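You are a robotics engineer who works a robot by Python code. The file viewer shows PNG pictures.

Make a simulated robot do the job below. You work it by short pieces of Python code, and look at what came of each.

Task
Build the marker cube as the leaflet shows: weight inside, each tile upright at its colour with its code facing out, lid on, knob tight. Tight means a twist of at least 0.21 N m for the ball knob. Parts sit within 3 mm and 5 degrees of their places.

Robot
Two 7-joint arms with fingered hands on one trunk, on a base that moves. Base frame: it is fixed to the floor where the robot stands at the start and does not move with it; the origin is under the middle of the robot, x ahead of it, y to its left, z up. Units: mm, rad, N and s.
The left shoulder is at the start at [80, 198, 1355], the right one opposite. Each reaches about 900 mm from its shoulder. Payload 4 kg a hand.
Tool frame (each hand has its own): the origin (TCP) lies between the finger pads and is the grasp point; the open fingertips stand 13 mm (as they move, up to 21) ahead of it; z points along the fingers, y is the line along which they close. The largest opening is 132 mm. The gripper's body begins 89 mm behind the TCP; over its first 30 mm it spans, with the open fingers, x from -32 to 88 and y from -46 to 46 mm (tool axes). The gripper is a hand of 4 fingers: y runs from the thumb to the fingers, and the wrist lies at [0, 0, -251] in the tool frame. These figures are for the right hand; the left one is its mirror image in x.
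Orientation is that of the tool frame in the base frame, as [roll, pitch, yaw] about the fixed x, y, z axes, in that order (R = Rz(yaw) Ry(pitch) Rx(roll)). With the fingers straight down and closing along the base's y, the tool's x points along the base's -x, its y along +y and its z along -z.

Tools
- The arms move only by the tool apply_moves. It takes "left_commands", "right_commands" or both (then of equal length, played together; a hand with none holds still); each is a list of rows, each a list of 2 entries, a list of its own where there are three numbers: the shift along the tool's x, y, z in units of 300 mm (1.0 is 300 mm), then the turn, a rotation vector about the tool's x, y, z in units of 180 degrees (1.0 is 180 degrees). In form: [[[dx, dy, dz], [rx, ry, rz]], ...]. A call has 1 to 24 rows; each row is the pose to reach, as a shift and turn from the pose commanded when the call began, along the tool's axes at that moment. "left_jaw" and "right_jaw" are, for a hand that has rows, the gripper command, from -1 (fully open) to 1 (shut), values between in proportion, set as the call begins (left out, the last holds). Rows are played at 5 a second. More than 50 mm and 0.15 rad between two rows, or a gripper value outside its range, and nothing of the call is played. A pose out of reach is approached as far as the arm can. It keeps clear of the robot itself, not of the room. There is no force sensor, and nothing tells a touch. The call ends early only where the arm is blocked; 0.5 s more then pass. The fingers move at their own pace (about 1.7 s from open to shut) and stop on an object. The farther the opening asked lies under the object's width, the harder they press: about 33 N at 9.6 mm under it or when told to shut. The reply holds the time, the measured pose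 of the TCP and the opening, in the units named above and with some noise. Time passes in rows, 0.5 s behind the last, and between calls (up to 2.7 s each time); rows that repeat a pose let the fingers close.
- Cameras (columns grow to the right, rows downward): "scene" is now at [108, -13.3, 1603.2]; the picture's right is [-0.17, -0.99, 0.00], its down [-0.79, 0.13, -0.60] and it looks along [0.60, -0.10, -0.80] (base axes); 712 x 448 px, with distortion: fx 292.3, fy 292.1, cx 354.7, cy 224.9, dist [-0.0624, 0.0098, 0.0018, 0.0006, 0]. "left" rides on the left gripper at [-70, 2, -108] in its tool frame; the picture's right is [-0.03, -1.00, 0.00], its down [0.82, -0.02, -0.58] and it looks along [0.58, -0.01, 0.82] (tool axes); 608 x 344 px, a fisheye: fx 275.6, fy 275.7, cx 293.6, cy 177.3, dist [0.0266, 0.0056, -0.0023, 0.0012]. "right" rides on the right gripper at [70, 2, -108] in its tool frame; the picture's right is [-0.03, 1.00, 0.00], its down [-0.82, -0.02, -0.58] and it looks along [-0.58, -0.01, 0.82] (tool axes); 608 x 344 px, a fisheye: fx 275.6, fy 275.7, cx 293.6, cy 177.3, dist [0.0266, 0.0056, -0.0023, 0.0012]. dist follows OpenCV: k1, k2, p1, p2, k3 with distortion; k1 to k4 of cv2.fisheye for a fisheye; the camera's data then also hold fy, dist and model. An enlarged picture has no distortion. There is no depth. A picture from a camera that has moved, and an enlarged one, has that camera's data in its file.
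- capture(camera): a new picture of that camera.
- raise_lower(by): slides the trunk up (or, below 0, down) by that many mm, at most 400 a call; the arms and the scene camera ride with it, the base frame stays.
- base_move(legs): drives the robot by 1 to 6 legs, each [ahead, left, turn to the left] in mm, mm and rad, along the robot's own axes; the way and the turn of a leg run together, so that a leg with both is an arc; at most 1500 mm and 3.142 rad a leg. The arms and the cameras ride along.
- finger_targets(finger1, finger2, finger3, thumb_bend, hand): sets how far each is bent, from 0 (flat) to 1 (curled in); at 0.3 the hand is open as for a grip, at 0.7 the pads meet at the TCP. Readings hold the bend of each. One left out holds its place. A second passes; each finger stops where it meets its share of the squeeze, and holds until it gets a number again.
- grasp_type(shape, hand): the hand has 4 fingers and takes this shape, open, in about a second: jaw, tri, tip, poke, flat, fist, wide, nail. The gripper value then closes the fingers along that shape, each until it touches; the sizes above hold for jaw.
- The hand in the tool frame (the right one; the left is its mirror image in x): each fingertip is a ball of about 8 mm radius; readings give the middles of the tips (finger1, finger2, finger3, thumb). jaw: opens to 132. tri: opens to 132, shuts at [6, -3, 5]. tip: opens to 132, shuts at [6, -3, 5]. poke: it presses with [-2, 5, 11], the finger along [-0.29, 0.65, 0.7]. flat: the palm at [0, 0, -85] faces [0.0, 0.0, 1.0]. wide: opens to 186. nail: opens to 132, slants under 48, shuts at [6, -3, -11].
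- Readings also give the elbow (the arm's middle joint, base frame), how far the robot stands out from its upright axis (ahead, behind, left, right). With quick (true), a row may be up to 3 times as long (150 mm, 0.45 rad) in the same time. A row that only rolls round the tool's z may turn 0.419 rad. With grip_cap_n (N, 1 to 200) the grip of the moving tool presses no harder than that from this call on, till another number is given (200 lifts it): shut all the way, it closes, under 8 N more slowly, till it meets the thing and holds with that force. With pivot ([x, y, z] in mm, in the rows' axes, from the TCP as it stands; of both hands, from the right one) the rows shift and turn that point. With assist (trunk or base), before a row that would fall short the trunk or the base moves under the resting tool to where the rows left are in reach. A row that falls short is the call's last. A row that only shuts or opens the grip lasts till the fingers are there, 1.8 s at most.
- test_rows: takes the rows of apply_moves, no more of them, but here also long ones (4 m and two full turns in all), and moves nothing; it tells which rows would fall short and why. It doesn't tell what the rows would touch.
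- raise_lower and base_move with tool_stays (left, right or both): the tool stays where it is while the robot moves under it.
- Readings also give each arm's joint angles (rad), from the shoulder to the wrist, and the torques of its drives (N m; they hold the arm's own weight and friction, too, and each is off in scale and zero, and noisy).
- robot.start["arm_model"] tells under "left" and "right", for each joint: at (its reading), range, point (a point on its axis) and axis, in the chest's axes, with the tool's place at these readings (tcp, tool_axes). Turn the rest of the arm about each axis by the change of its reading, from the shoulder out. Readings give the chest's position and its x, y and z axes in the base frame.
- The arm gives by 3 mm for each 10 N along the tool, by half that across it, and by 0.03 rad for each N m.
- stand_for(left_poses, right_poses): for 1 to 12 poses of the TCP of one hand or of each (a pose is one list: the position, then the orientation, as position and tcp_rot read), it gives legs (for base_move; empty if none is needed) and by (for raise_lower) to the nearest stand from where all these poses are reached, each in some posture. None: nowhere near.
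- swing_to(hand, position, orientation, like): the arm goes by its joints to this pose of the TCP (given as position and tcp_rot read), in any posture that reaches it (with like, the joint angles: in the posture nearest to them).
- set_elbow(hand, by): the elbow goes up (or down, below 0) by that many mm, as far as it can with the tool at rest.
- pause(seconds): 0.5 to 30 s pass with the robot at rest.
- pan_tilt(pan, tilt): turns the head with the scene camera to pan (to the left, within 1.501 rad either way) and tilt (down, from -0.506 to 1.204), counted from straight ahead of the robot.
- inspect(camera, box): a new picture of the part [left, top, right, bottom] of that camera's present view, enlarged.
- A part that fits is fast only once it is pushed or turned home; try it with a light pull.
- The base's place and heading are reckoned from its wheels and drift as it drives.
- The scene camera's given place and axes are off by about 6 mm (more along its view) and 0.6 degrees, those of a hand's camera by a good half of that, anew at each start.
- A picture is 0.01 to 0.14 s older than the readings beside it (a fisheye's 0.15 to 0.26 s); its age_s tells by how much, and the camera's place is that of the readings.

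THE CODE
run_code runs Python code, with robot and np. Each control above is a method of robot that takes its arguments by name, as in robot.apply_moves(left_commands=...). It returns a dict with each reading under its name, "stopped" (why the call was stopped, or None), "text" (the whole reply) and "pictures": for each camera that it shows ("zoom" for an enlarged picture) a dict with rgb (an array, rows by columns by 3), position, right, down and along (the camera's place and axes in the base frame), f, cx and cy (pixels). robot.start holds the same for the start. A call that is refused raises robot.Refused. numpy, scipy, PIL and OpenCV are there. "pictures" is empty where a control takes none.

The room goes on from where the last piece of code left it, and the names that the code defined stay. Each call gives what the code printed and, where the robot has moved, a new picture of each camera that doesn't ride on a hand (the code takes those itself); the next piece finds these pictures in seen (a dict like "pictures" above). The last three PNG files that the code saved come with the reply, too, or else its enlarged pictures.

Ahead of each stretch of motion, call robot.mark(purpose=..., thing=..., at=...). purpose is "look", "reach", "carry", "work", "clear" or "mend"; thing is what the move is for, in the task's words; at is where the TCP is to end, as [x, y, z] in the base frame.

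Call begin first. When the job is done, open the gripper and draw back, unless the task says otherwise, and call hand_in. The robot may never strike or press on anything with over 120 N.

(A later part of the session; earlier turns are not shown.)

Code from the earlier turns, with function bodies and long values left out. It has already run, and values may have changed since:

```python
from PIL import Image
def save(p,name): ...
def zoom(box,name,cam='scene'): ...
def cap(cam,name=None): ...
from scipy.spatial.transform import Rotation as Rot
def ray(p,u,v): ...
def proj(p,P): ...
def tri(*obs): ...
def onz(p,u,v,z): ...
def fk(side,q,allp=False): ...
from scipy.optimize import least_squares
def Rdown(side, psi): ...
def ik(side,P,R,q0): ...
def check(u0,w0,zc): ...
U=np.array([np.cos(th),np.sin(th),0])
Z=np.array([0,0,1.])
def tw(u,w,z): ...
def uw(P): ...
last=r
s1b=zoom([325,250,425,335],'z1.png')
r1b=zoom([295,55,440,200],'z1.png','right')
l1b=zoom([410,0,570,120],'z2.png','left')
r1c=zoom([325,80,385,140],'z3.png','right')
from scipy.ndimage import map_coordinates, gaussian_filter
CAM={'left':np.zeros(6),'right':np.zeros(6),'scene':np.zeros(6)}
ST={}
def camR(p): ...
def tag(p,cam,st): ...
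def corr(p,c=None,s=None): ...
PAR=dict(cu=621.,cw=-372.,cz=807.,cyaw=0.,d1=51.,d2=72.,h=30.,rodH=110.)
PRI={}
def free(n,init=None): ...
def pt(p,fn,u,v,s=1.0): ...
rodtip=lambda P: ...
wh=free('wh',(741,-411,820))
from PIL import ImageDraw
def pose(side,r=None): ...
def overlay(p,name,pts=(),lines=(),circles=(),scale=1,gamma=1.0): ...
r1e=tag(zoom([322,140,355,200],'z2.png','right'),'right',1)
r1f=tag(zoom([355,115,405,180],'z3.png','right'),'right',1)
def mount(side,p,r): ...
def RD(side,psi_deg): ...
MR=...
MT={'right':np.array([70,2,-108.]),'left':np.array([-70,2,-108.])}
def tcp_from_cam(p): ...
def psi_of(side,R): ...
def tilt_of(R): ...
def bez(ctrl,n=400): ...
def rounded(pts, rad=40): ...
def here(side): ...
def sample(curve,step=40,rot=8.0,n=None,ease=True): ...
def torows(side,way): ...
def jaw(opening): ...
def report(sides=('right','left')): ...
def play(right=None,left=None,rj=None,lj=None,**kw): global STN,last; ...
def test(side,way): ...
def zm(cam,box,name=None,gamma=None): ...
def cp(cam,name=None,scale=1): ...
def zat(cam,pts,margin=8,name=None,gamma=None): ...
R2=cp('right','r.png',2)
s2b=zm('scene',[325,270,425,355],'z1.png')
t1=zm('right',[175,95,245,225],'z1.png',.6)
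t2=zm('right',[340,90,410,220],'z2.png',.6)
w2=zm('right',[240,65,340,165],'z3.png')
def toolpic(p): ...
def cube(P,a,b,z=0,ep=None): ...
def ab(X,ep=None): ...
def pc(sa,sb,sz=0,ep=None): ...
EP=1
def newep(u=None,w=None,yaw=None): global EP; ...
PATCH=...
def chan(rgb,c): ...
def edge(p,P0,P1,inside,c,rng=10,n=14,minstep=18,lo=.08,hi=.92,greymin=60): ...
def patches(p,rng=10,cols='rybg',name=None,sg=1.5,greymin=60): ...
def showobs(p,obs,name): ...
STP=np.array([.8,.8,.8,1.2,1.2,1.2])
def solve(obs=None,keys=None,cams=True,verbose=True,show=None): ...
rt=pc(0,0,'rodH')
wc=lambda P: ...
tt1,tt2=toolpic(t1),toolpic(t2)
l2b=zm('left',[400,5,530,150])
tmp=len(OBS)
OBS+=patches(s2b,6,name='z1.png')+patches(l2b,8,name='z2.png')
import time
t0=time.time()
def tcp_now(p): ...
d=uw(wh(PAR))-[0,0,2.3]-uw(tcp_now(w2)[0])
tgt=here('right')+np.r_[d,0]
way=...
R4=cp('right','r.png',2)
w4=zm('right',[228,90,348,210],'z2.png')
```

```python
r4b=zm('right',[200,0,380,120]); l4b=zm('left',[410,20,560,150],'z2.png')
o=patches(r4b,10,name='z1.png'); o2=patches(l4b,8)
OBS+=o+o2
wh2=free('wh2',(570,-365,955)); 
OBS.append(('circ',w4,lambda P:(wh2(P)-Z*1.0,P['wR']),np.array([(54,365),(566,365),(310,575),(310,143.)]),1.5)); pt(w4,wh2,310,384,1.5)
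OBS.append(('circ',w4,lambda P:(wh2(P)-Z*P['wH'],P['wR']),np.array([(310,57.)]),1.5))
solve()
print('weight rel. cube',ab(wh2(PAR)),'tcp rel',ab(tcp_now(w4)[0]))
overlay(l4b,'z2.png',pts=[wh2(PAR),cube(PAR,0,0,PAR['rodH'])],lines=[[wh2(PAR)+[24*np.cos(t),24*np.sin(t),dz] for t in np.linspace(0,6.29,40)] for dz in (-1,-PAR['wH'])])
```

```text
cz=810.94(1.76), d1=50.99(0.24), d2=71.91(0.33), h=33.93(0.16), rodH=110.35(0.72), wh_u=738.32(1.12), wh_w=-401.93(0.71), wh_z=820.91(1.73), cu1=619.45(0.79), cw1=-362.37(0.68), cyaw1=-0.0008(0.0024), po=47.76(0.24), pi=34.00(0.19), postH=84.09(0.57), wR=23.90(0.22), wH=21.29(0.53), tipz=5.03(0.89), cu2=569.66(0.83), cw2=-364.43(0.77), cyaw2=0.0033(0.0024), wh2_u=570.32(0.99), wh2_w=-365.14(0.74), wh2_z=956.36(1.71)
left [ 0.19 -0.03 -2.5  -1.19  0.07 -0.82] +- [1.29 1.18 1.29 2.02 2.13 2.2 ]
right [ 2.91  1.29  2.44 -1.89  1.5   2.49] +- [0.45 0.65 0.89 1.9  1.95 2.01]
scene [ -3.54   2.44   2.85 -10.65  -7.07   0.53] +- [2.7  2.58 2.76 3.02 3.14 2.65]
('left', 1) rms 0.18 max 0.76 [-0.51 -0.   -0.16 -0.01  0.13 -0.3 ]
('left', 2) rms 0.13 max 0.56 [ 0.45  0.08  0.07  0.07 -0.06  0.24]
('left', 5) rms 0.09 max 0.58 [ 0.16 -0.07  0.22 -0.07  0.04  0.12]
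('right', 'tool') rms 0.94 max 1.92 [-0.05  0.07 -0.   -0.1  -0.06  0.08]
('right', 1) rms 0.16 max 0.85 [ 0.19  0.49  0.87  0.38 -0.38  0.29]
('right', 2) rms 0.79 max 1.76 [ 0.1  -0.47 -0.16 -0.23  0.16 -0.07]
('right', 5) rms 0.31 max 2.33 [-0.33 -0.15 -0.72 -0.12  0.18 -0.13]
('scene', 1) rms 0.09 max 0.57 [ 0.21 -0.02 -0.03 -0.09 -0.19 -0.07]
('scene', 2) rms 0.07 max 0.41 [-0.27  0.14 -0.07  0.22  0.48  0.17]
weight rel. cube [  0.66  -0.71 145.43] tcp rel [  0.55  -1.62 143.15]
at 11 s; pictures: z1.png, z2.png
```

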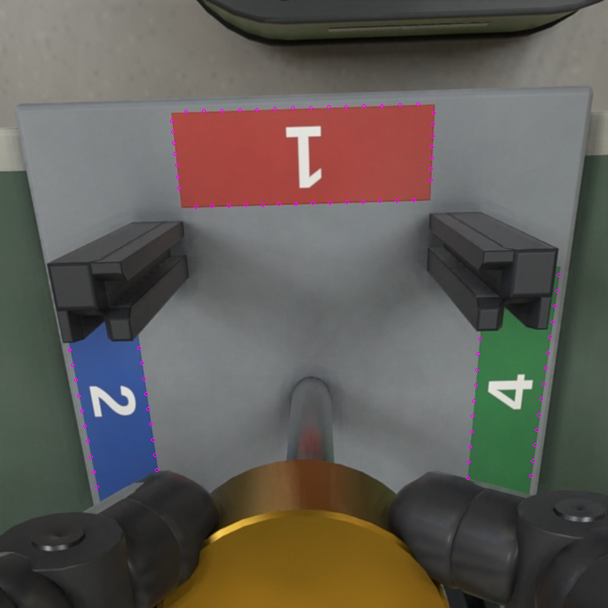

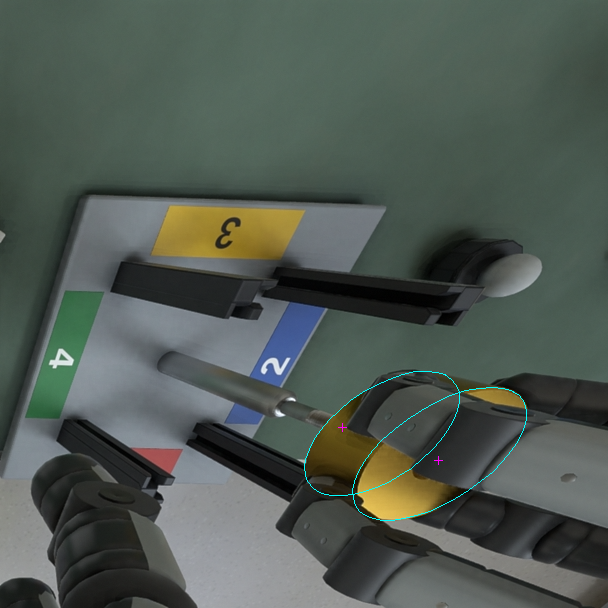

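```python
h0=here('right')+[-0.66,0.71,0,0]
way=[h0+[0,0,-d,0] for d in (8,19,31,44,60,78,95,107,112)]
robot.mark(purpose='carry',thing='weight',at=list(tw(*way[-1][:3])))
play(right=way)
R5=cp('right','r.png',2); l5=zm('left',[410,20,560,150],'z2.png')
```

```text
t 13.4 rows 9 stopped: None
right at [ 568.41 -364.97  843.  ] psi -0.2 tilt [ 0.11 -0.03] cmd [ 568.84 -366.49  840.      0.  ] open 27.7 q [-0.365, -0.515, 0.812, 1.506, 2.325, 2.262, 1.127] tq [0.82, 3.51, 8.41, 8.16, -0.1, 0.37, 0.08]
at 13 s; pictures: scene, r.png, z2.png
```

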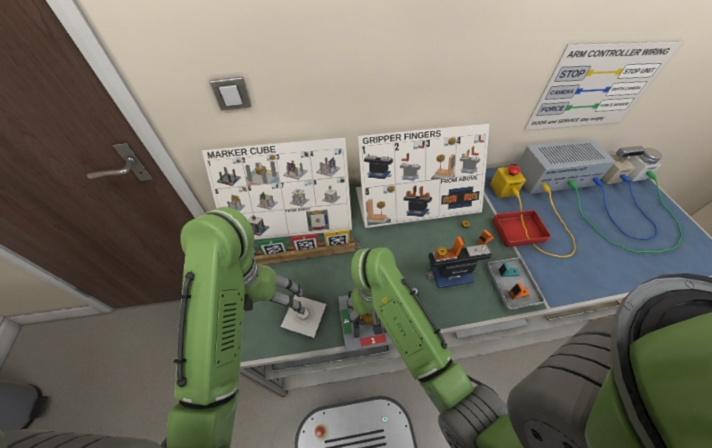

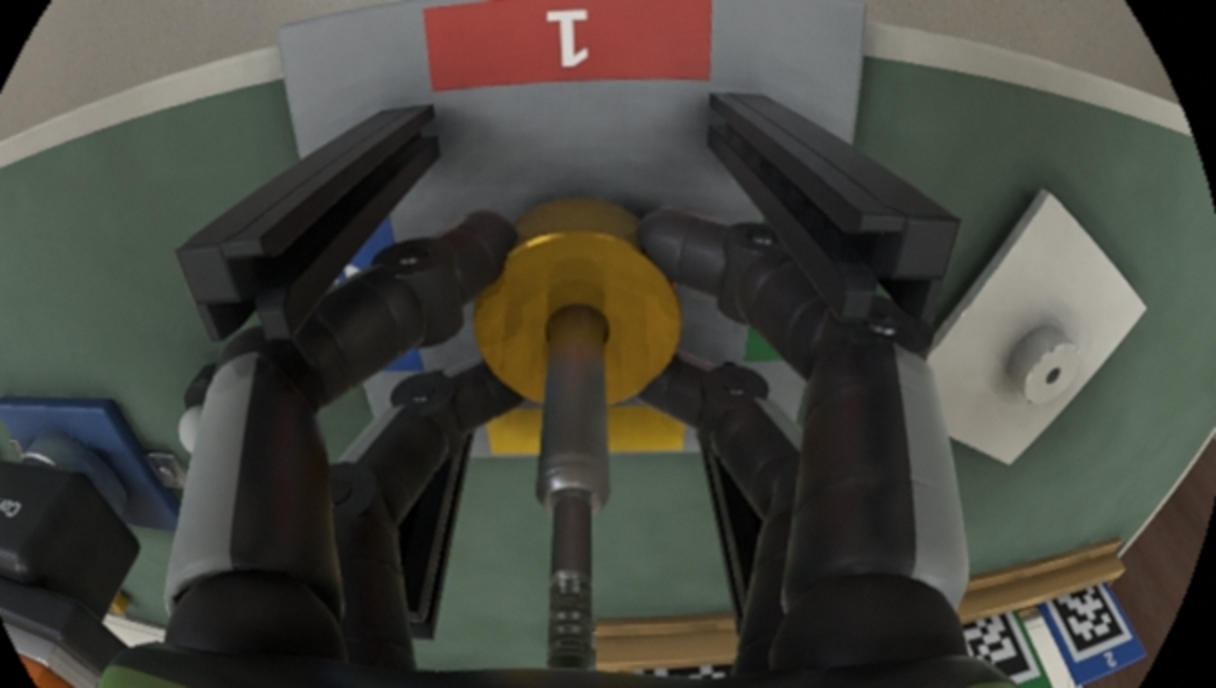

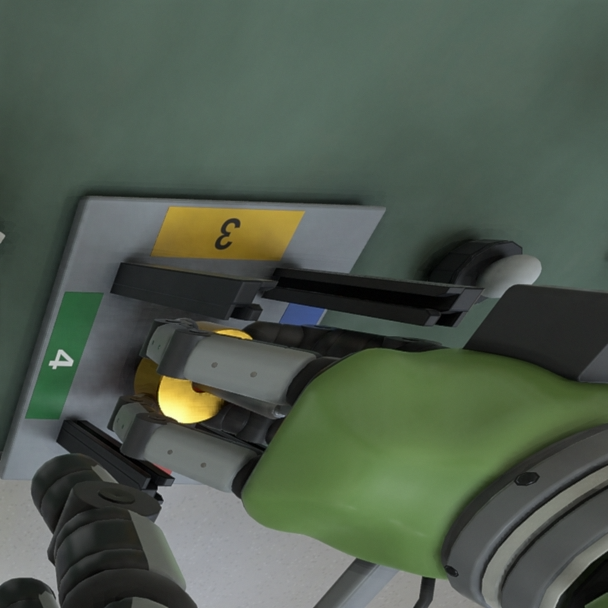

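```python
r5b=zm('right',[130,0,450,230]); o5=patches(r5b,10,cols='r',name='z3.png')
s5a=zm('scene',[288,224,356,256],'z1.png'); s5b=zm('scene',[250,230,322,264],'z2.png')
print(len(o5), uw(tcp_from_cam(R5)[0]))
```

```text
4 [ 568.46 -365.72  841.73]
at 13 s; pictures: z3.png, z1.png, z2.png
```

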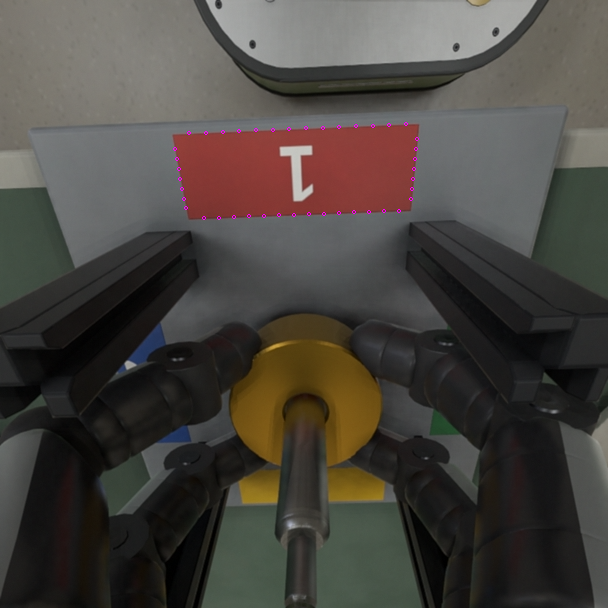

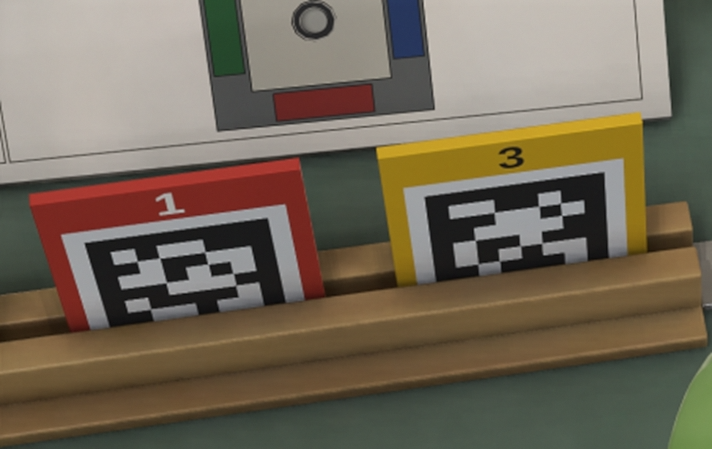

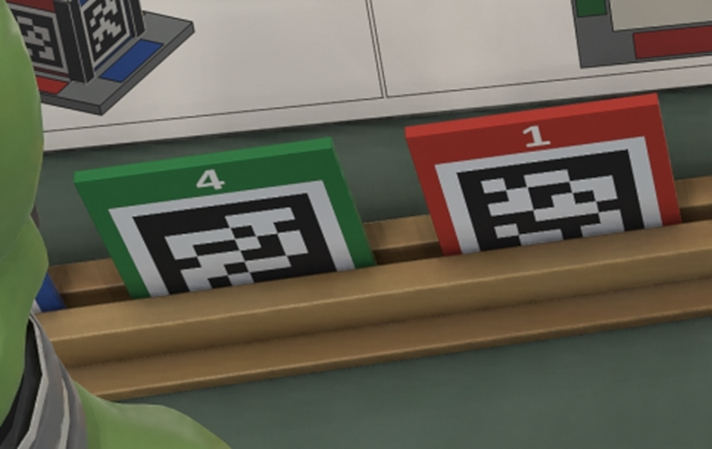

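```python
OBS+=o5
pt(r5b,pc('-po','-pi'),189,231,2); pt(r5b,pc('-po','pi'),412,223,2)
PAR.update(TW=76.,TT=4.,tz=889.,ryaw=0.); PRI['TT']=(4,.3)
for c,w_ in (('y',-315),('r',-216),('g',-117),('b',-18)): PAR[c+'_u']=815.; PAR[c+'_w']=float(w_)
def tl(c,sw,su):
    def f(P):
        y=P['ryaw']; a=su*P['TT']/2; b=sw*P['TW']/2
        return tw(P[c+'_u']+a*np.cos(y)-b*np.sin(y),P[c+'_w']+a*np.sin(y)+b*np.cos(y),P['tz'])
    return f
for p,c,l in ((s5a,'r',((32,206),(301,170),(29,194),(299,158))),(s5a,'y',((379,159),(642,124),(376,147),(641,113))),(s5b,'g',((77,184),(334,149),(74,172),(331,138)))):
    for (u,v),(sw,su) in zip(l,((1,-1),(-1,-1),(1,1),(-1,1))): pt(p,tl(c,sw,su),u,v,1.5)
for p,c,sw,u,v in ((R4,'y',-1,618,602),(R4,'y',1,737,598),(R4,'b',-1,1008,555),(R4,'b',1,1075,541),(R2,'r',-1,1006,535),(R2,'r',1,1128,510),(R2,'y',-1,755,573),(R2,'g',-1,1157,498)):
    pt(p,tl(c,sw,1),(u+.5)/2-.5,(v+.5)/2-.5,1)
solve()
print('tcp rel',ab(tcp_now(R5)[0]))
```

```text
cz=810.97(1.44), d1=50.99(0.20), d2=71.91(0.28), h=33.93(0.14), rodH=110.39(0.64), wh_u=738.20(1.02), wh_w=-401.90(0.69), wh_z=820.91(1.48), cu1=619.32(0.75), cw1=-362.36(0.65), cyaw1=-0.0008(0.0024), po=47.75(0.21), pi=34.03(0.17), postH=84.16(0.49), wR=23.88(0.18), wH=21.27(0.50), tipz=5.04(0.89), cu2=569.48(0.70), cw2=-364.81(0.63), cyaw2=0.0032(0.0023), wh2_u=570.10(0.86), wh2_w=-365.42(0.63), wh2_z=956.50(1.41), TW=75.79(0.40), TT=4.06(0.21), tz=888.79(1.50), ryaw=-0.0039(0.0051), y_u=813.78(1.57), y_w=-312.12(1.00), r_u=813.91(1.55), r_w=-214.28(1.25), g_u=813.66(1.63), g_w=-116.42(1.54), b_u=814.36(3.33), b_w=-16.04(3.69)
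left [ 0.42  0.11 -2.42 -1.19  0.08 -0.81] +- [1.16 1.14 1.28 2.01 2.11 2.18]
right [ 2.98  1.29  2.46 -1.79  1.05  2.3 ] +- [0.44 0.64 0.88 1.82 1.88 1.96]
scene [ -3.41   2.48   2.73 -10.89  -7.     0.48] +- [2.6  2.56 2.5  2.99 3.05 2.54]
('left', 1) rms 0.18 max 0.74 [-0.54  0.18 -0.17  0.1   0.15 -0.28]
('left', 2) rms 0.13 max 0.57 [ 0.46 -0.04  0.08  0.02 -0.07  0.22]
('left', 5) rms 0.09 max 0.58 [ 0.17 -0.18  0.24 -0.13  0.03  0.12]
('right', 'tool') rms 0.94 max 1.93 [-0.05  0.07 -0.   -0.1  -0.06  0.09]
('right', 1) rms 0.16 max 0.79 [ 0.08  0.47  0.98  0.58 -0.27  0.38]
('right', 2) rms 0.69 max 1.77 [ 0.03 -0.43 -0.28 -0.4   0.16 -0.  ]
('right', 5) rms 0.33 max 2.33 [-0.42 -0.46 -0.65 -0.28  0.13 -0.23]
('right', 6) rms 0.21 max 1.20 [ 0.27  0.32 -0.04  0.1  -0.07 -0.05]
('scene', 1) rms 0.09 max 0.57 [ 0.26  0.07 -0.01  0.06 -0.3  -0.02]
('scene', 2) rms 0.07 max 0.41 [-0.19  0.08 -0.06  0.11  0.34  0.12]
('scene', 6) rms 0.57 max 1.32 [-0.13 -0.02 -0.03 -0.04  0.25  0.01]
tcp rel [-0.66 -0.68 30.73]
at 13 s; pictures: none, as the robot has not moved
```

```python
h=here('right')
robot.mark(purpose='clear',thing='weight',at=list(tw(h[0],h[1],945)))
way=[h,h+[0,0,1,0]]+list(sample(rounded([h+[0,0,1,0],(h[0],h[1],960,0),(813.8,-215.3,950,88),(813.8,-215.3,913,90)],[35,30]),step=36,rot=8.2))
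print(np.array(way)); test('right',way)
robot.mark(purpose='reach',thing='red tile',at=list(tw(813.8,-214.3,885)))
play(right=way,rj=jaw(46))
R6=cp('right','r.png',2)
s6=zm('scene',[330,275,415,355],'z1.png')
```

```text
[[ 568.84 -366.49  840.      0.  ]
 [ 568.84 -366.49  841.      0.  ]
 [ 568.84 -366.49  860.09    0.  ]
 [ 568.84 -366.49  894.79    0.  ]
 [ 568.97 -366.41  929.5     0.05]
 [ 583.29 -357.57  956.19    5.19]
 [ 605.29 -343.99  958.51   13.1 ]
 [ 627.3  -330.41  957.61   21.  ]
 [ 649.31 -316.83  956.72   28.91]
 [ 671.31 -303.24  955.82   36.81]
 [ 693.32 -289.66  954.92   44.72]
 [ 715.32 -276.08  954.02   52.62]
 [ 737.33 -262.5   953.12   60.53]
 [ 759.33 -248.92  952.22   68.43]
 [ 781.34 -235.34  951.33   76.34]
 [ 802.81 -222.08  946.91   84.24]
 [ 813.6  -215.43  925.14   89.27]
 [ 813.8  -215.3   913.     90.  ]]
every row is in reach
right fingertips at the last pose, as now bent (base frame): [[825.0, 10.0, 910.0], [815.0, 45.0, 911.0], [853.0, 57.0, 911.0], [865.0, 20.0, 911.0]]
t 18.2 rows 18 stopped: None
right at [ 812.64 -215.89  914.9 ] psi 89.9 tilt [-0.38 -0.11] cmd [ 813.8 -215.3  913.    90. ] open 46.5 q [-0.454, 0.768, 0.426, 0.358, 2.536, 1.888, -0.147] tq [0.42, 19.76, 12.54, 8.1, -0.06, -0.1, 0.14]
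at 18 s; pictures: scene, r.png, z1.png
```

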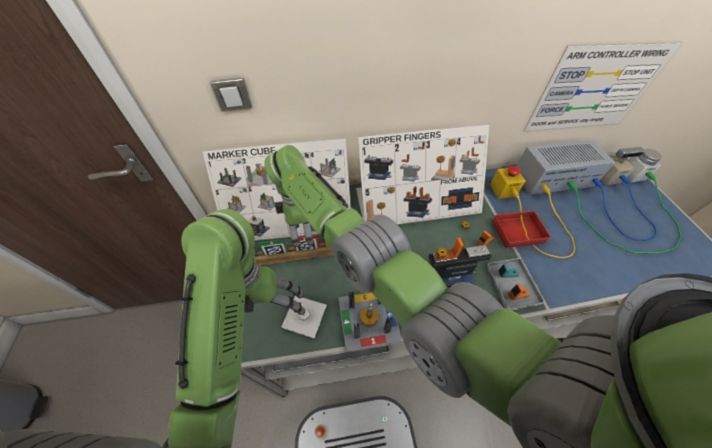

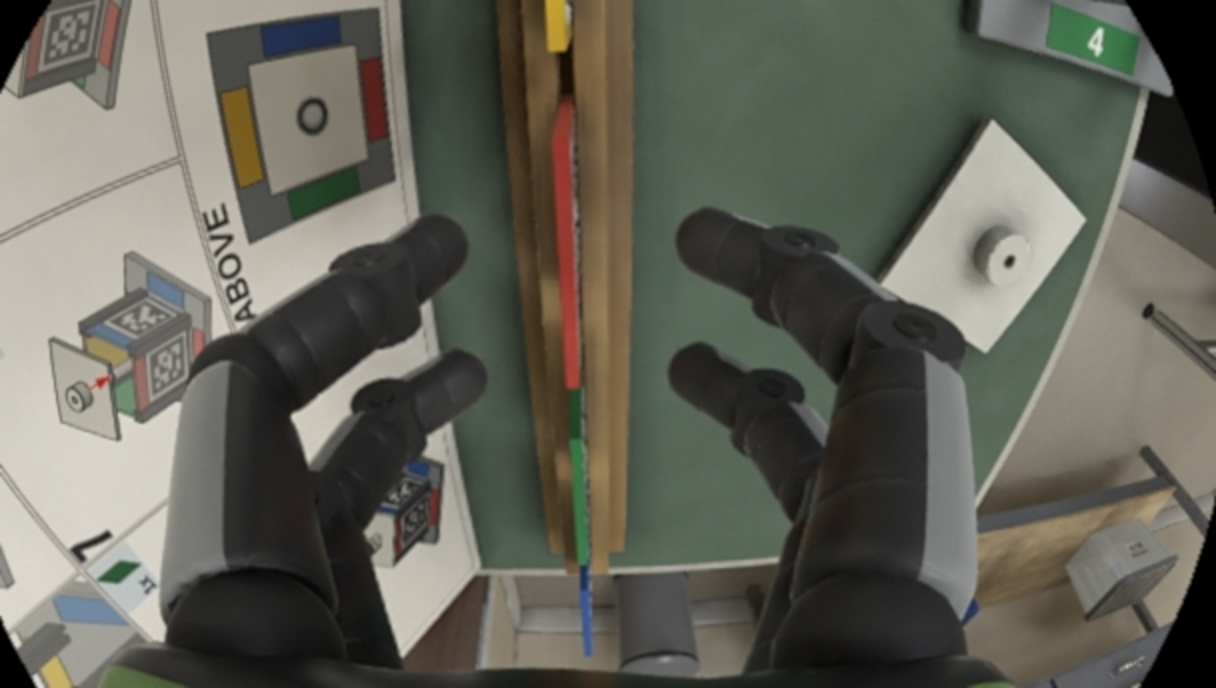

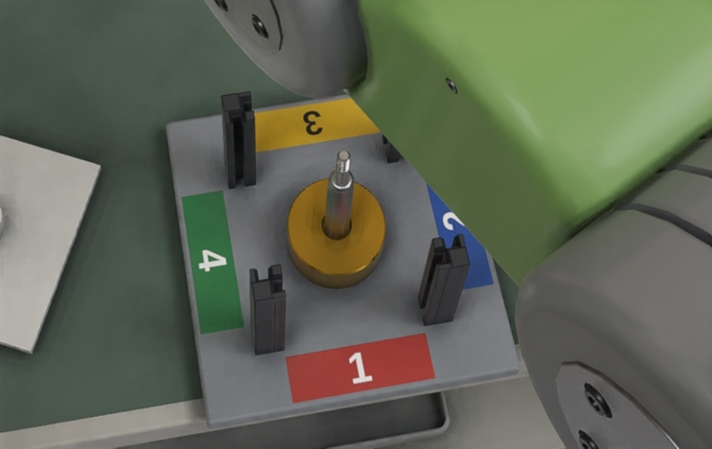

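```python
a6=zm('right',[245,40,325,120],'z1.png'); b6=zm('right',[250,160,330,240],'z2.png'); c6=zm('right',[250,255,330,335],'z3.png')
g6=zm('right',[490,0,590,60])
for p,n in ((a6,'z1.png'),(b6,'z2.png'),(c6,'z3.png')): overlay(p,n,pts=[tl(c,sw,su)(PAR) for c in 'rgb' for sw in (1,-1) for su in (1,-1)])
```

```text
at 18 s; pictures: z1.png, z2.png, z3.png
```

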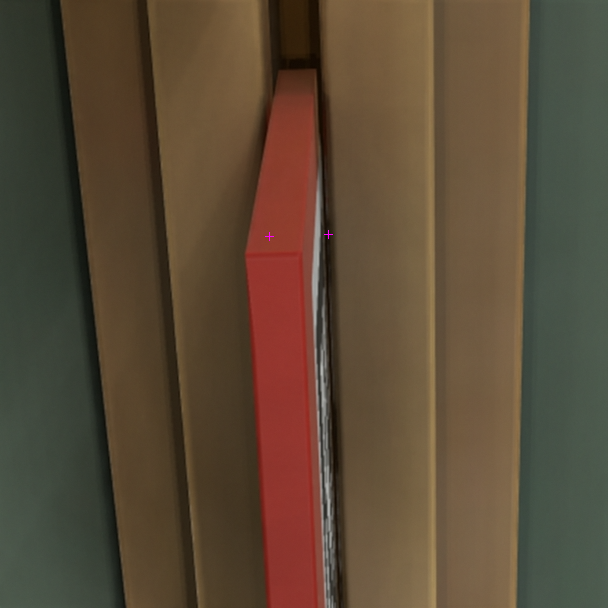

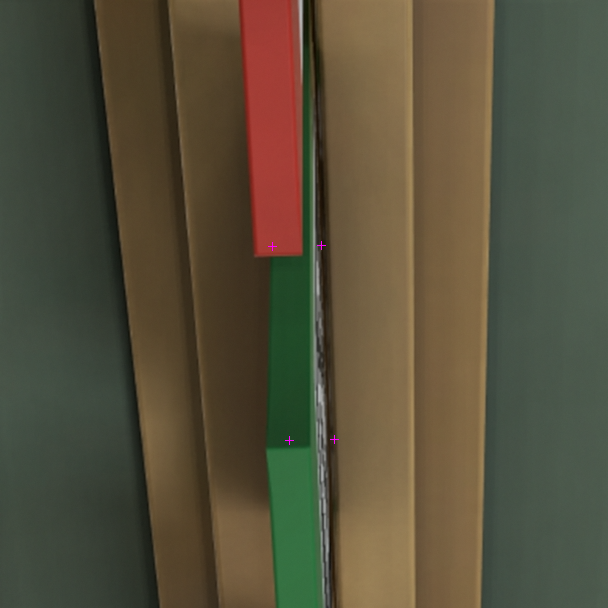

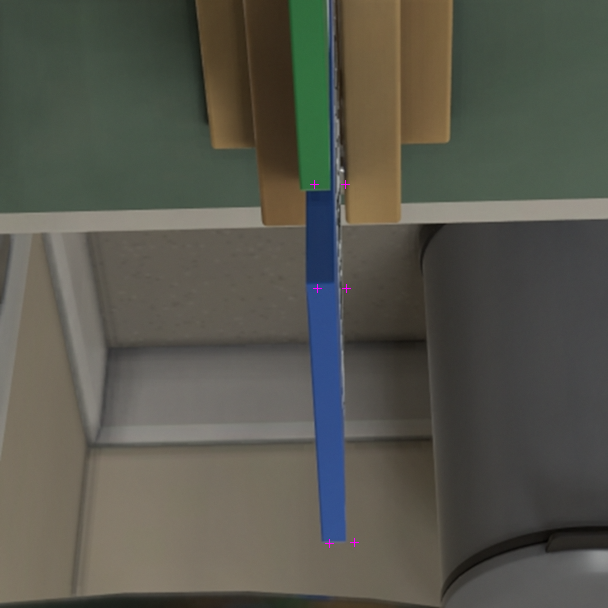

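```python
for p,c,sw,l in ((a6,'r',-1,((247,253),(302,253))),(b6,'r',1,((255,256),(303,255))),(b6,'g',-1,((267,447),(309,446))),(c6,'g',1,((301,190),(330,189))),(c6,'b',-1,((307,283),(335,282))),(c6,'b',1,((322,541),(346,540)))):
    pt(p,tl(c,sw,1),*l[0],2); pt(p,tl(c,sw,-1),*l[1],2)
PAR.update(TH=83.,rlean=0.)
for su,uv in ((1,(277,69)),(-1,(316,69))): pt(a6,(lambda P,su=su:tl('r',-1,su)(P)-Z*P['TH']+U*P['rlean']),*uv,2)
l6=zm('left',[410,20,560,150])
OBS+=patches(g6,14,cols='g',name='z1.png')+patches(s6,6)+patches(l6,6)
solve()
Pt,Rt=tcp_now(a6); print(uw(Pt),psi_of('right',Rt),tilt_of(Rt))
```

```text
cz=809.61(1.25), d1=51.21(0.15), d2=72.22(0.20), h=34.07(0.10), rodH=110.90(0.58), wh_u=739.01(0.79), wh_w=-401.64(0.61), wh_z=819.68(1.35), cu1=619.73(0.61), cw1=-361.93(0.57), cyaw1=-0.0007(0.0022), po=47.96(0.16), pi=34.18(0.15), postH=84.55(0.44), wR=24.05(0.15), wH=21.49(0.50), tipz=5.07(0.89), cu2=569.82(0.56), cw2=-364.52(0.54), cyaw2=0.0033(0.0021), wh2_u=570.78(0.72), wh2_w=-365.33(0.56), wh2_z=955.47(1.32), TW=76.21(0.30), TT=3.95(0.10), tz=888.39(1.20), ryaw=-0.0008(0.0025), y_u=814.79(0.85), y_w=-311.44(0.66), r_u=814.84(0.76), r_w=-213.14(0.70), g_u=814.91(0.82), g_w=-114.91(0.93), b_u=814.91(0.92), b_w=-16.23(1.28), TH=80.30(1.65), rlean=0.30(0.22)
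left [-0.65 -0.5  -3.06 -1.27 -0.4  -1.17] +- [0.88 1.04 1.17 1.85 1.94 2.02]
right [ 2.95  1.42  2.52 -0.68  2.18  2.87] +- [0.41 0.62 0.87 1.46 1.6  1.74]
scene [ -3.38   2.42   0.39 -10.46  -7.72   0.76] +- [2.4  2.37 2.03 2.74 2.81 2.13]
('left', 1) rms 0.19 max 0.75 [-0.83  0.2  -0.21  0.09  0.29 -0.42]
('left', 2) rms 0.12 max 0.56 [ 0.31 -0.03  0.07 -0.05 -0.01  0.15]
('left', 5) rms 0.08 max 0.56 [ 0.02 -0.18  0.23 -0.18  0.11  0.04]
('left', 7) rms 0.09 max 0.62 [ 0.6   0.17  0.02  0.18 -0.25  0.29]
('right', 'tool') rms 0.95 max 2.07 [-0.04 -0.02 -0.01 -0.01 -0.06  0.12]
('right', 1) rms 0.18 max 0.82 [-0.01  0.33  0.98  0.01 -0.9   0.37]
('right', 2) rms 0.76 max 1.74 [ 0.31 -0.23 -0.3  -0.4   0.04  0.03]
('right', 5) rms 0.35 max 2.28 [-0.28 -0.4  -0.87 -0.32 -0.02 -0.38]
('right', 6) rms 0.22 max 1.23 [ 0.28  0.48 -0.67  0.15 -0.06 -0.06]
('right', 7) rms 0.28 max 0.77 [-0.36 -0.46  0.86 -1.1   0.84  0.21]
('scene', 1) rms 0.09 max 0.66 [ 0.29  0.06 -0.04  0.01 -0.28 -0.04]
('scene', 2) rms 0.07 max 0.43 [-0.1   0.04 -0.07  0.02  0.22  0.1 ]
('scene', 6) rms 0.61 max 1.42 [-0.15 -0.02  0.1   0.04  0.17 -0.01]
('scene', 7) rms 0.07 max 0.22 [-0.12  0.04 -0.05  0.08  0.17  0.07]
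[ 812.92 -215.06  915.57] 90.06596913786565 [-0.38 -0.19]
at 18 s; pictures: z1.png
```

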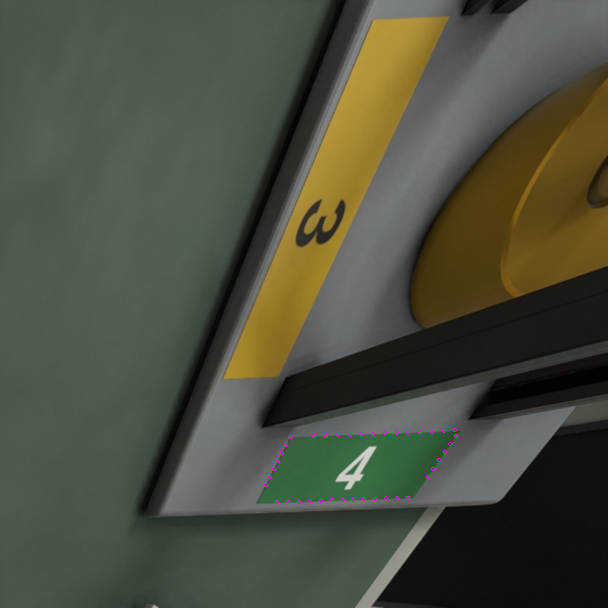

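```python
d=np.array([PAR['r_u'],PAR['r_w'],PAR['tz']-4.5])-uw(Pt); print(d)
tgt=here('right')+np.r_[d,0]
robot.mark(purpose='reach',thing='red tile',at=list(tw(*tgt[:3])))
play(right=sample(np.linspace(here('right'),tgt,50),step=20),rj=jaw(30))
play(right=[here('right')],rj=1.0)
print(last['right_fingertips'])
R7=cp('right','r.png',2)
a7=zm('right',[225,35,345,235],'z1.png')
test('right',[(815,-213,1010,90),(650,-300,1012,90),(570,-345,1010,90),(527,-365,1000,90),(527,-365,980,90)])
```

```text
[  1.92   1.92 -31.68]
t 19.4 rows 3 stopped: None
right at [ 816.5  -211.85  883.4 ] psi 89.9 tilt [-0.09  0.11] cmd [ 815.72 -213.38  881.32   90.  ] open 28.0 q [-0.456, 0.885, 0.227, 0.333, 2.608, 1.738, -0.072] tq [0.44, 19.47, 12.37, 8.0, -0.07, -0.05, 0.12]
t 21.5 rows 1 stopped: None
right at [ 815.31 -212.32  883.6 ] psi 89.9 tilt [-0.09  0.11] cmd [ 815.72 -213.38  881.32   90.  ] open 0.8 q [-0.456, 0.874, 0.237, 0.337, 2.606, 1.742, -0.075] tq [0.35, 20.76, 11.85, 7.58, -0.17, -0.06, 0.11]
[[17.6, 8.2, 3.5], [-17.9, 7.1, 4.9], [-17.6, -4.9, 4.3], [18.5, -4.5, 5.4]]
every row is in reach
right fingertips at the last pose, as now bent (base frame): [[608.0, -213.0, 977.0], [598.0, -178.0, 976.0], [611.0, -174.0, 977.0], [621.0, -210.0, 977.0]]
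at 22 s; pictures: scene, r.png, z1.png
```

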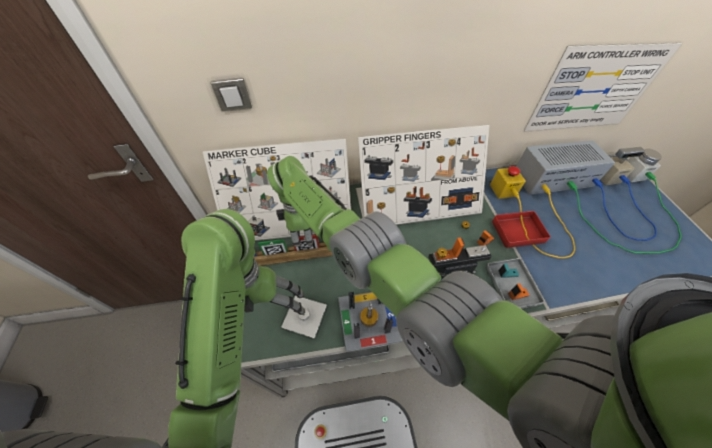

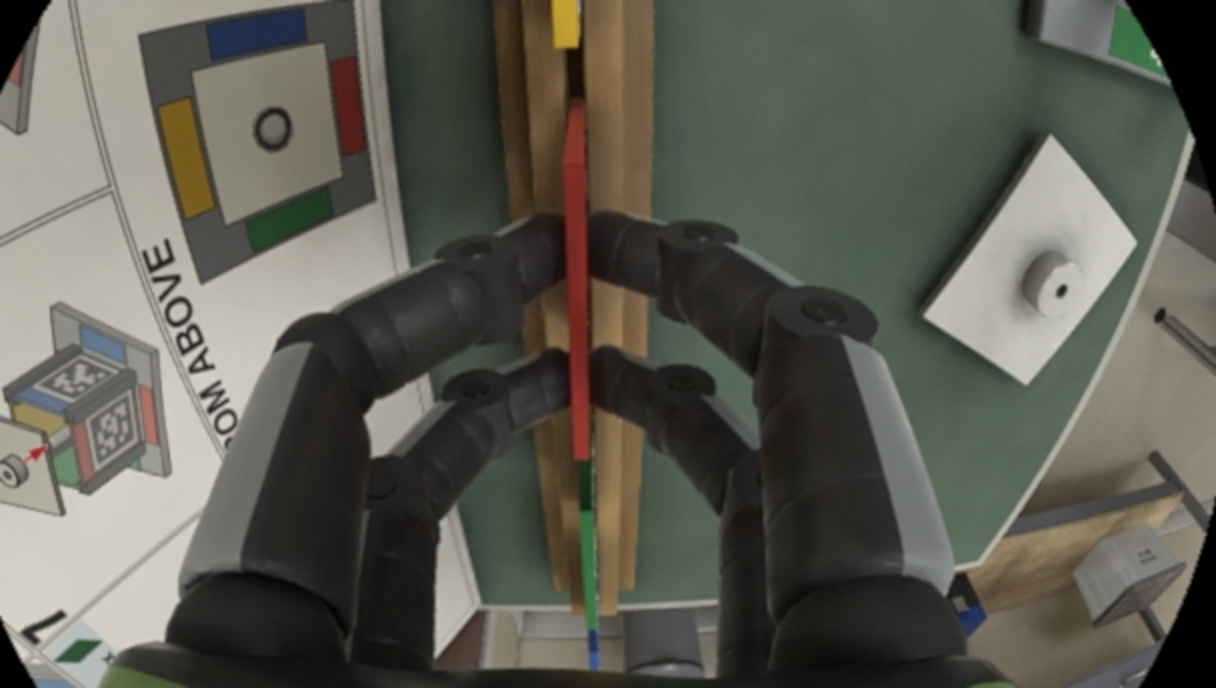

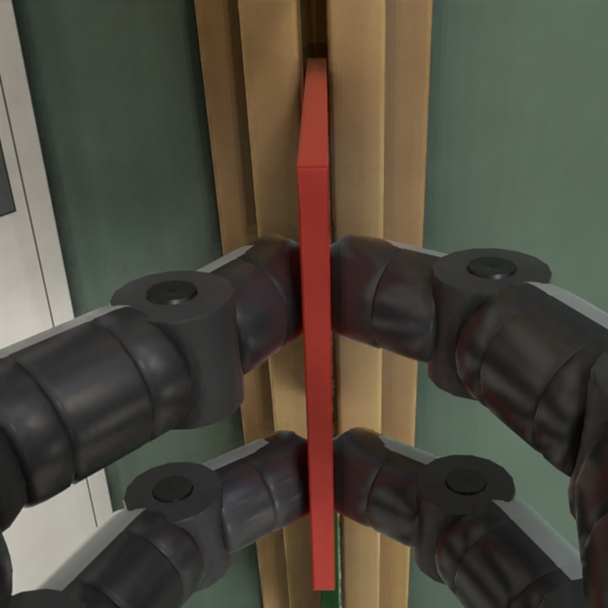

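```python
h=here('right')
tgt=np.r_[uw(cube(PAR,-42.4,0,84.5+8+78)),90+np.degrees(PAR['cyaw2'])]+[0,0,-1.5,0]; print(tgt)
way=sample(rounded([h,(h[0],h[1],1012,90),(tgt[0],tgt[1],1012,tgt[3]),tgt],[70,25]),step=38); print(way)
robot.mark(purpose='carry',thing='red tile',at=list(cube(PAR,-42.4,0,79)))
play(right=way)
print(last['right_fingertips'])
R8=cp('right','r.png',2)
a8=zm('right',[225,20,345,235],'z1.png',.7)
s8=zm('scene',[335,290,415,355],'z2.png')
```

```text
[ 527.42 -364.66  978.61   90.19]
[[ 815.72 -213.38  900.97   90.  ]
 [ 815.72 -213.38  936.71   90.  ]
 [ 812.01 -215.32  972.04   90.  ]
 [ 793.84 -224.86 1000.47   90.01]
 [ 764.08 -240.47 1011.46   90.03]
 [ 732.45 -257.07 1012.     90.05]
 [ 700.81 -273.67 1012.     90.07]
 [ 669.16 -290.28 1012.     90.1 ]
 [ 637.52 -306.89 1012.     90.12]
 [ 605.87 -323.49 1012.     90.14]
 [ 574.23 -340.1  1012.     90.16]
 [ 542.63 -356.68 1011.27   90.18]
 [ 527.58 -364.57  991.11   90.19]
 [ 527.42 -364.66  978.61   90.19]]
t 25.5 rows 14 stopped: None
right at [ 525.94 -361.22  980.  ] psi 89.9 tilt [-0.09  0.11] cmd [ 527.42 -364.66  978.61   90.19] open 0.3 q [-0.431, -0.949, 1.475, 1.504, 1.944, 2.754, -0.759] tq [0.65, 2.9, 9.78, 7.95, -0.06, -0.07, 0.14]
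[[17.6, 8.2, 3.5], [-17.7, 7.7, 3.5], [-17.6, -4.9, 4.3], [18.5, -4.5, 5.4]]
at 26 s; pictures: scene, r.png, z1.png, z2.png
```

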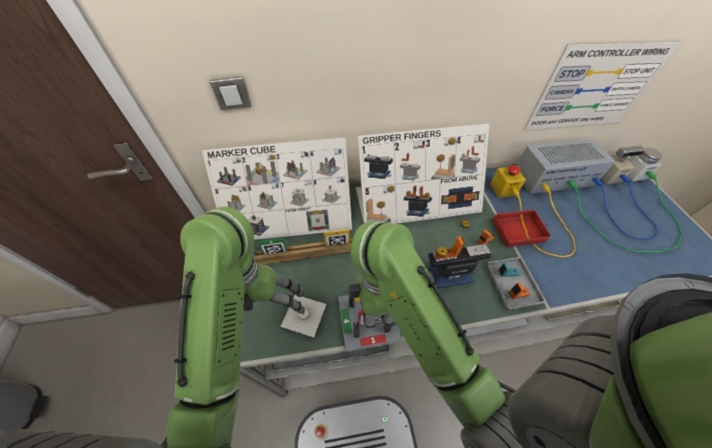

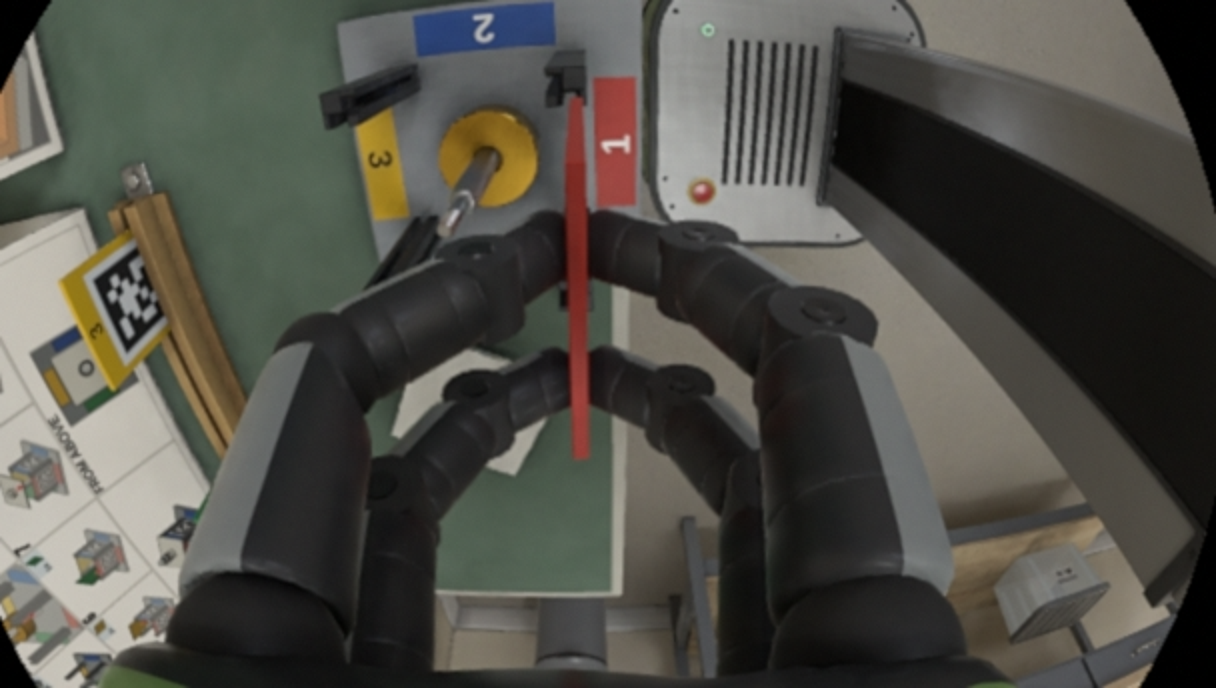

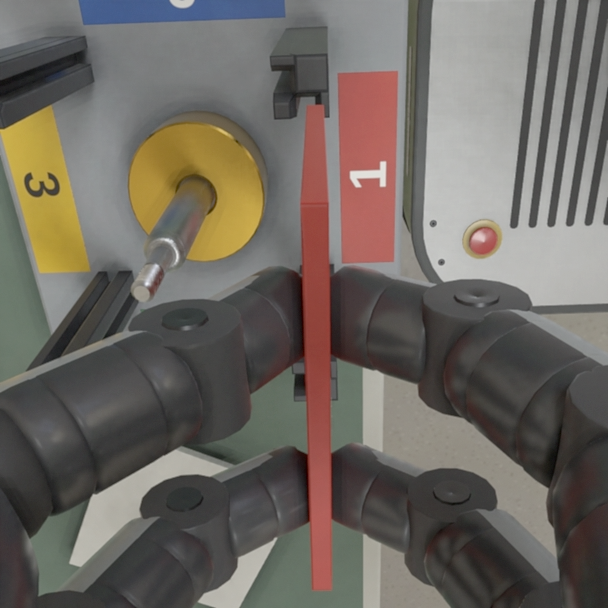

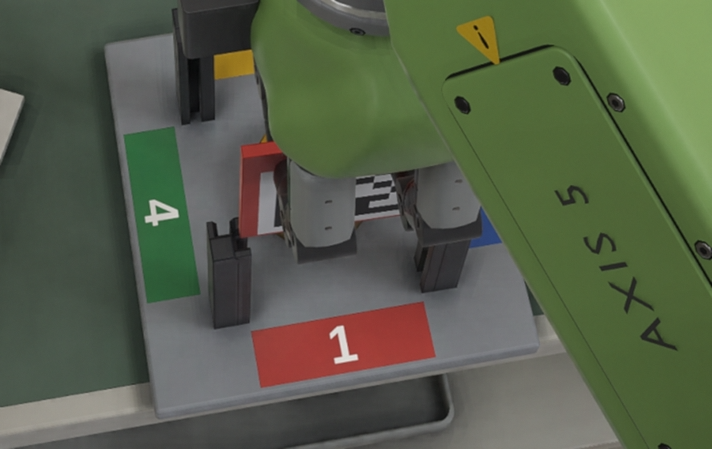

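```python
b8=zm('right',[255,22,320,92],'z1.png',.7)
c8=zm('right',[245,135,340,235],'z2.png',.7)
l8=zm('left',[425,70,545,165],'z3.png',.8)
p8=zm('right',[160,0,330,125]); l8p=zm('left',[410,20,560,150])
```

```text
at 26 s; pictures: z1.png, z2.png, z3.png
```

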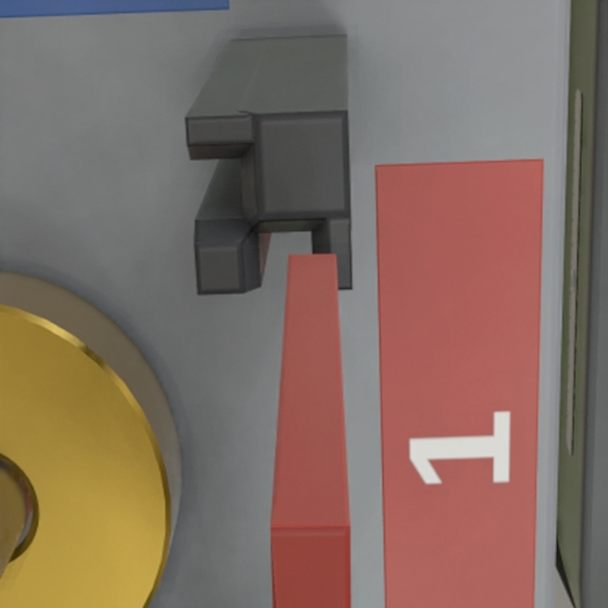

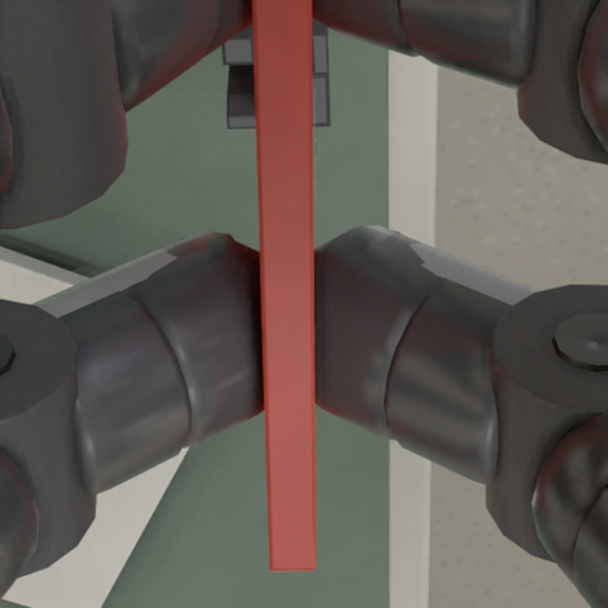

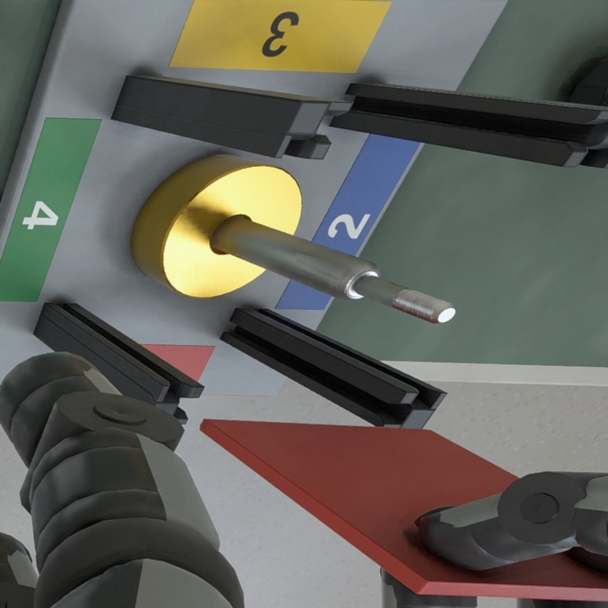

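```python
def held(n,init):
    for k,v in zip(('u','w','z','yaw','lean','roll'),init): PAR[n+'_'+k]=float(v)
    PRI[n+'_lean']=(0,2.); PRI[n+'_roll']=(0,1.)
    def f(sn,ss,sh):
        def g(P):
            R=Rot.from_euler('ZYX',[P[n+'_yaw'],np.radians(P[n+'_lean']),np.radians(P[n+'_roll'])]).as_matrix()
            return tw(*(np.array([P[n+'_u'],P[n+'_w'],P[n+'_z']])+R@[sn*P['TT']/2,ss*P['TW']/2,sh*P['TH']]))
        return g
    f.keys=[n+'_'+k for k in ('u','w','z','yaw','lean','roll')]
    return f
def showtile(H):
    for nm,a in (('bottom -',(0,-1,0)),('bottom +',(0,1,0)),('top -',(0,-1,1)),('top +',(0,1,1))): print(nm,ab(H(*a)(PAR)))
H1=held('h1',(526,-362,902,0,0,0))
for p,a,uv in ((b8,(1,-1,0),(288,255)),(b8,(-1,-1,0),(336,254)),(b8,(1,-1,1),(271,527)),(b8,(-1,-1,1),(350,526)),(c8,(1,1,1),(270,571)),(c8,(-1,1,1),(316,570)),
   (l8,(1,1,0),(203,420)),(l8,(1,-1,0),(428,429)),(l8,(1,1,1),(428,582)),(s8,(-1,1,1),(241,157)),(s8,(1,1,1),(242,145)),(s8,(-1,1,0),(239,236))): pt(p,H1(*a),*uv,1.5)
for p,a,b,uv in ((b8,'-po','-po',(346,111)),(b8,'-pi','-po',(186,118)),(b8,'-po','-pi',(352,289)),(b8,'-pi','-pi',(197,294)),(c8,'-po','po',(331,125)),(c8,'-pi','po',(227,128))): pt(p,pc(a,b,'postH'),*uv,2)
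pt(l8,pc(0,0,'rodH'),447,315,1.5); pt(a8,pc(0,0,'rodH'),142,294,1.5)
OBS+=patches(p8,10,name='z1.png')+patches(l8p,6)+patches(s8,6)
t0=time.time(); solve(); print(time.time()-t0)
showtile(H1); Pt,Rt=tcp_now(b8); print('tcp',ab(Pt),psi_of('right',Rt),tilt_of(Rt))
```

```text
cz=810.03(1.22), d1=51.18(0.14), d2=72.18(0.19), h=34.06(0.09), rodH=111.10(0.45), wh_u=738.51(0.75), wh_w=-401.53(0.59), wh_z=820.03(1.32), cu1=619.32(0.57), cw1=-361.75(0.55), cyaw1=-0.0016(0.0021), po=47.96(0.14), pi=34.13(0.12), postH=84.71(0.37), wR=24.02(0.15), wH=21.54(0.50), tipz=5.06(0.89), cu2=569.44(0.48), cw2=-364.26(0.46), cyaw2=0.0023(0.0019), wh2_u=570.58(0.65), wh2_w=-365.01(0.49), wh2_z=955.81(1.30), TW=76.18(0.24), TT=3.95(0.06), tz=888.42(1.16), ryaw=-0.0019(0.0024), y_u=814.54(0.82), y_w=-311.27(0.64), r_u=814.61(0.75), r_w=-212.97(0.67), g_u=814.78(0.82), g_w=-114.77(0.86), b_u=814.90(0.93), b_w=-16.33(1.19), TH=82.65(0.44), rlean=0.38(0.22), h1_u=525.64(0.49), h1_w=-364.76(0.49), h1_z=904.73(1.16), h1_yaw=-0.0219(0.0024), h1_lean=-0.65(0.09), h1_roll=0.26(0.08)
left [-0.6  -0.77 -3.4  -2.74 -1.1  -0.17] +- [0.82 0.94 1.09 1.43 1.7  1.82]
right [3.16 1.5  2.26 0.74 1.2  3.34] +- [0.37 0.6  0.85 1.08 1.36 1.59]
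scene [-4.49  3.44  0.23 -9.6  -6.51  1.12] +- [1.62 1.59 1.88 1.74 2.01 1.86]
('left', 1) rms 0.20 max 0.77 [-0.93  0.24 -0.11  0.11  0.25 -0.45]
('left', 10) rms 0.15 max 0.86 [ 0.41 -0.15 -0.13 -0.19  0.27  0.15]
('left', 2) rms 0.11 max 0.47 [ 0.21  0.01  0.08  0.   -0.07  0.07]
('left', 5) rms 0.08 max 0.54 [-0.07 -0.14  0.24 -0.14  0.09 -0.03]
('left', 7) rms 0.09 max 0.60 [ 0.5   0.2   0.03  0.22 -0.28  0.22]
('right', 'tool') rms 0.95 max 1.90 [-0.15 -0.08 -0.01  0.05 -0.15  0.12]
('right', 1) rms 0.19 max 0.82 [-0.1   0.55  1.29  0.17 -1.16  0.49]
('right', 10) rms 0.14 max 0.84 [ 0.57 -0.94 -0.52 -0.36 -0.55 -0.03]
('right', 2) rms 0.75 max 1.71 [ 0.17 -0.24 -0.24 -0.4   0.03  0.15]
('right', 5) rms 0.35 max 2.25 [-0.27 -0.19 -0.77 -0.15 -0.1  -0.34]
('right', 6) rms 0.23 max 1.27 [ 0.18  0.62 -0.58  0.2  -0.03 -0.06]
('right', 7) rms 0.29 max 0.79 [-0.61 -0.16  1.   -1.43  1.02 -0.09]
('scene', 1) rms 0.11 max 0.95 [ 0.33  0.01 -0.01 -0.05 -0.29 -0.06]
('scene', 10) rms 0.20 max 1.23 [-0.09  0.12 -0.17  0.02  0.07  0.12]
('scene', 2) rms 0.07 max 0.41 [-0.09  0.01 -0.03 -0.02  0.18  0.05]
('scene', 6) rms 0.61 max 1.48 [-0.17 -0.01  0.13  0.15  0.17 -0.06]
('scene', 7) rms 0.06 max 0.21 [-0.1   0.01 -0.01  0.03  0.13  0.03]
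78.31209778785706
bottom - [-44.72 -38.48  94.53]
bottom + [-42.88  37.68  94.88]
top - [-45.66 -38.84 177.17]
top + [-43.82  37.32 177.52]
tcp [-43.24   0.97 170.57] 89.95905122829863 [-0.17 -0.01]
at 26 s; pictures: z1.png
```

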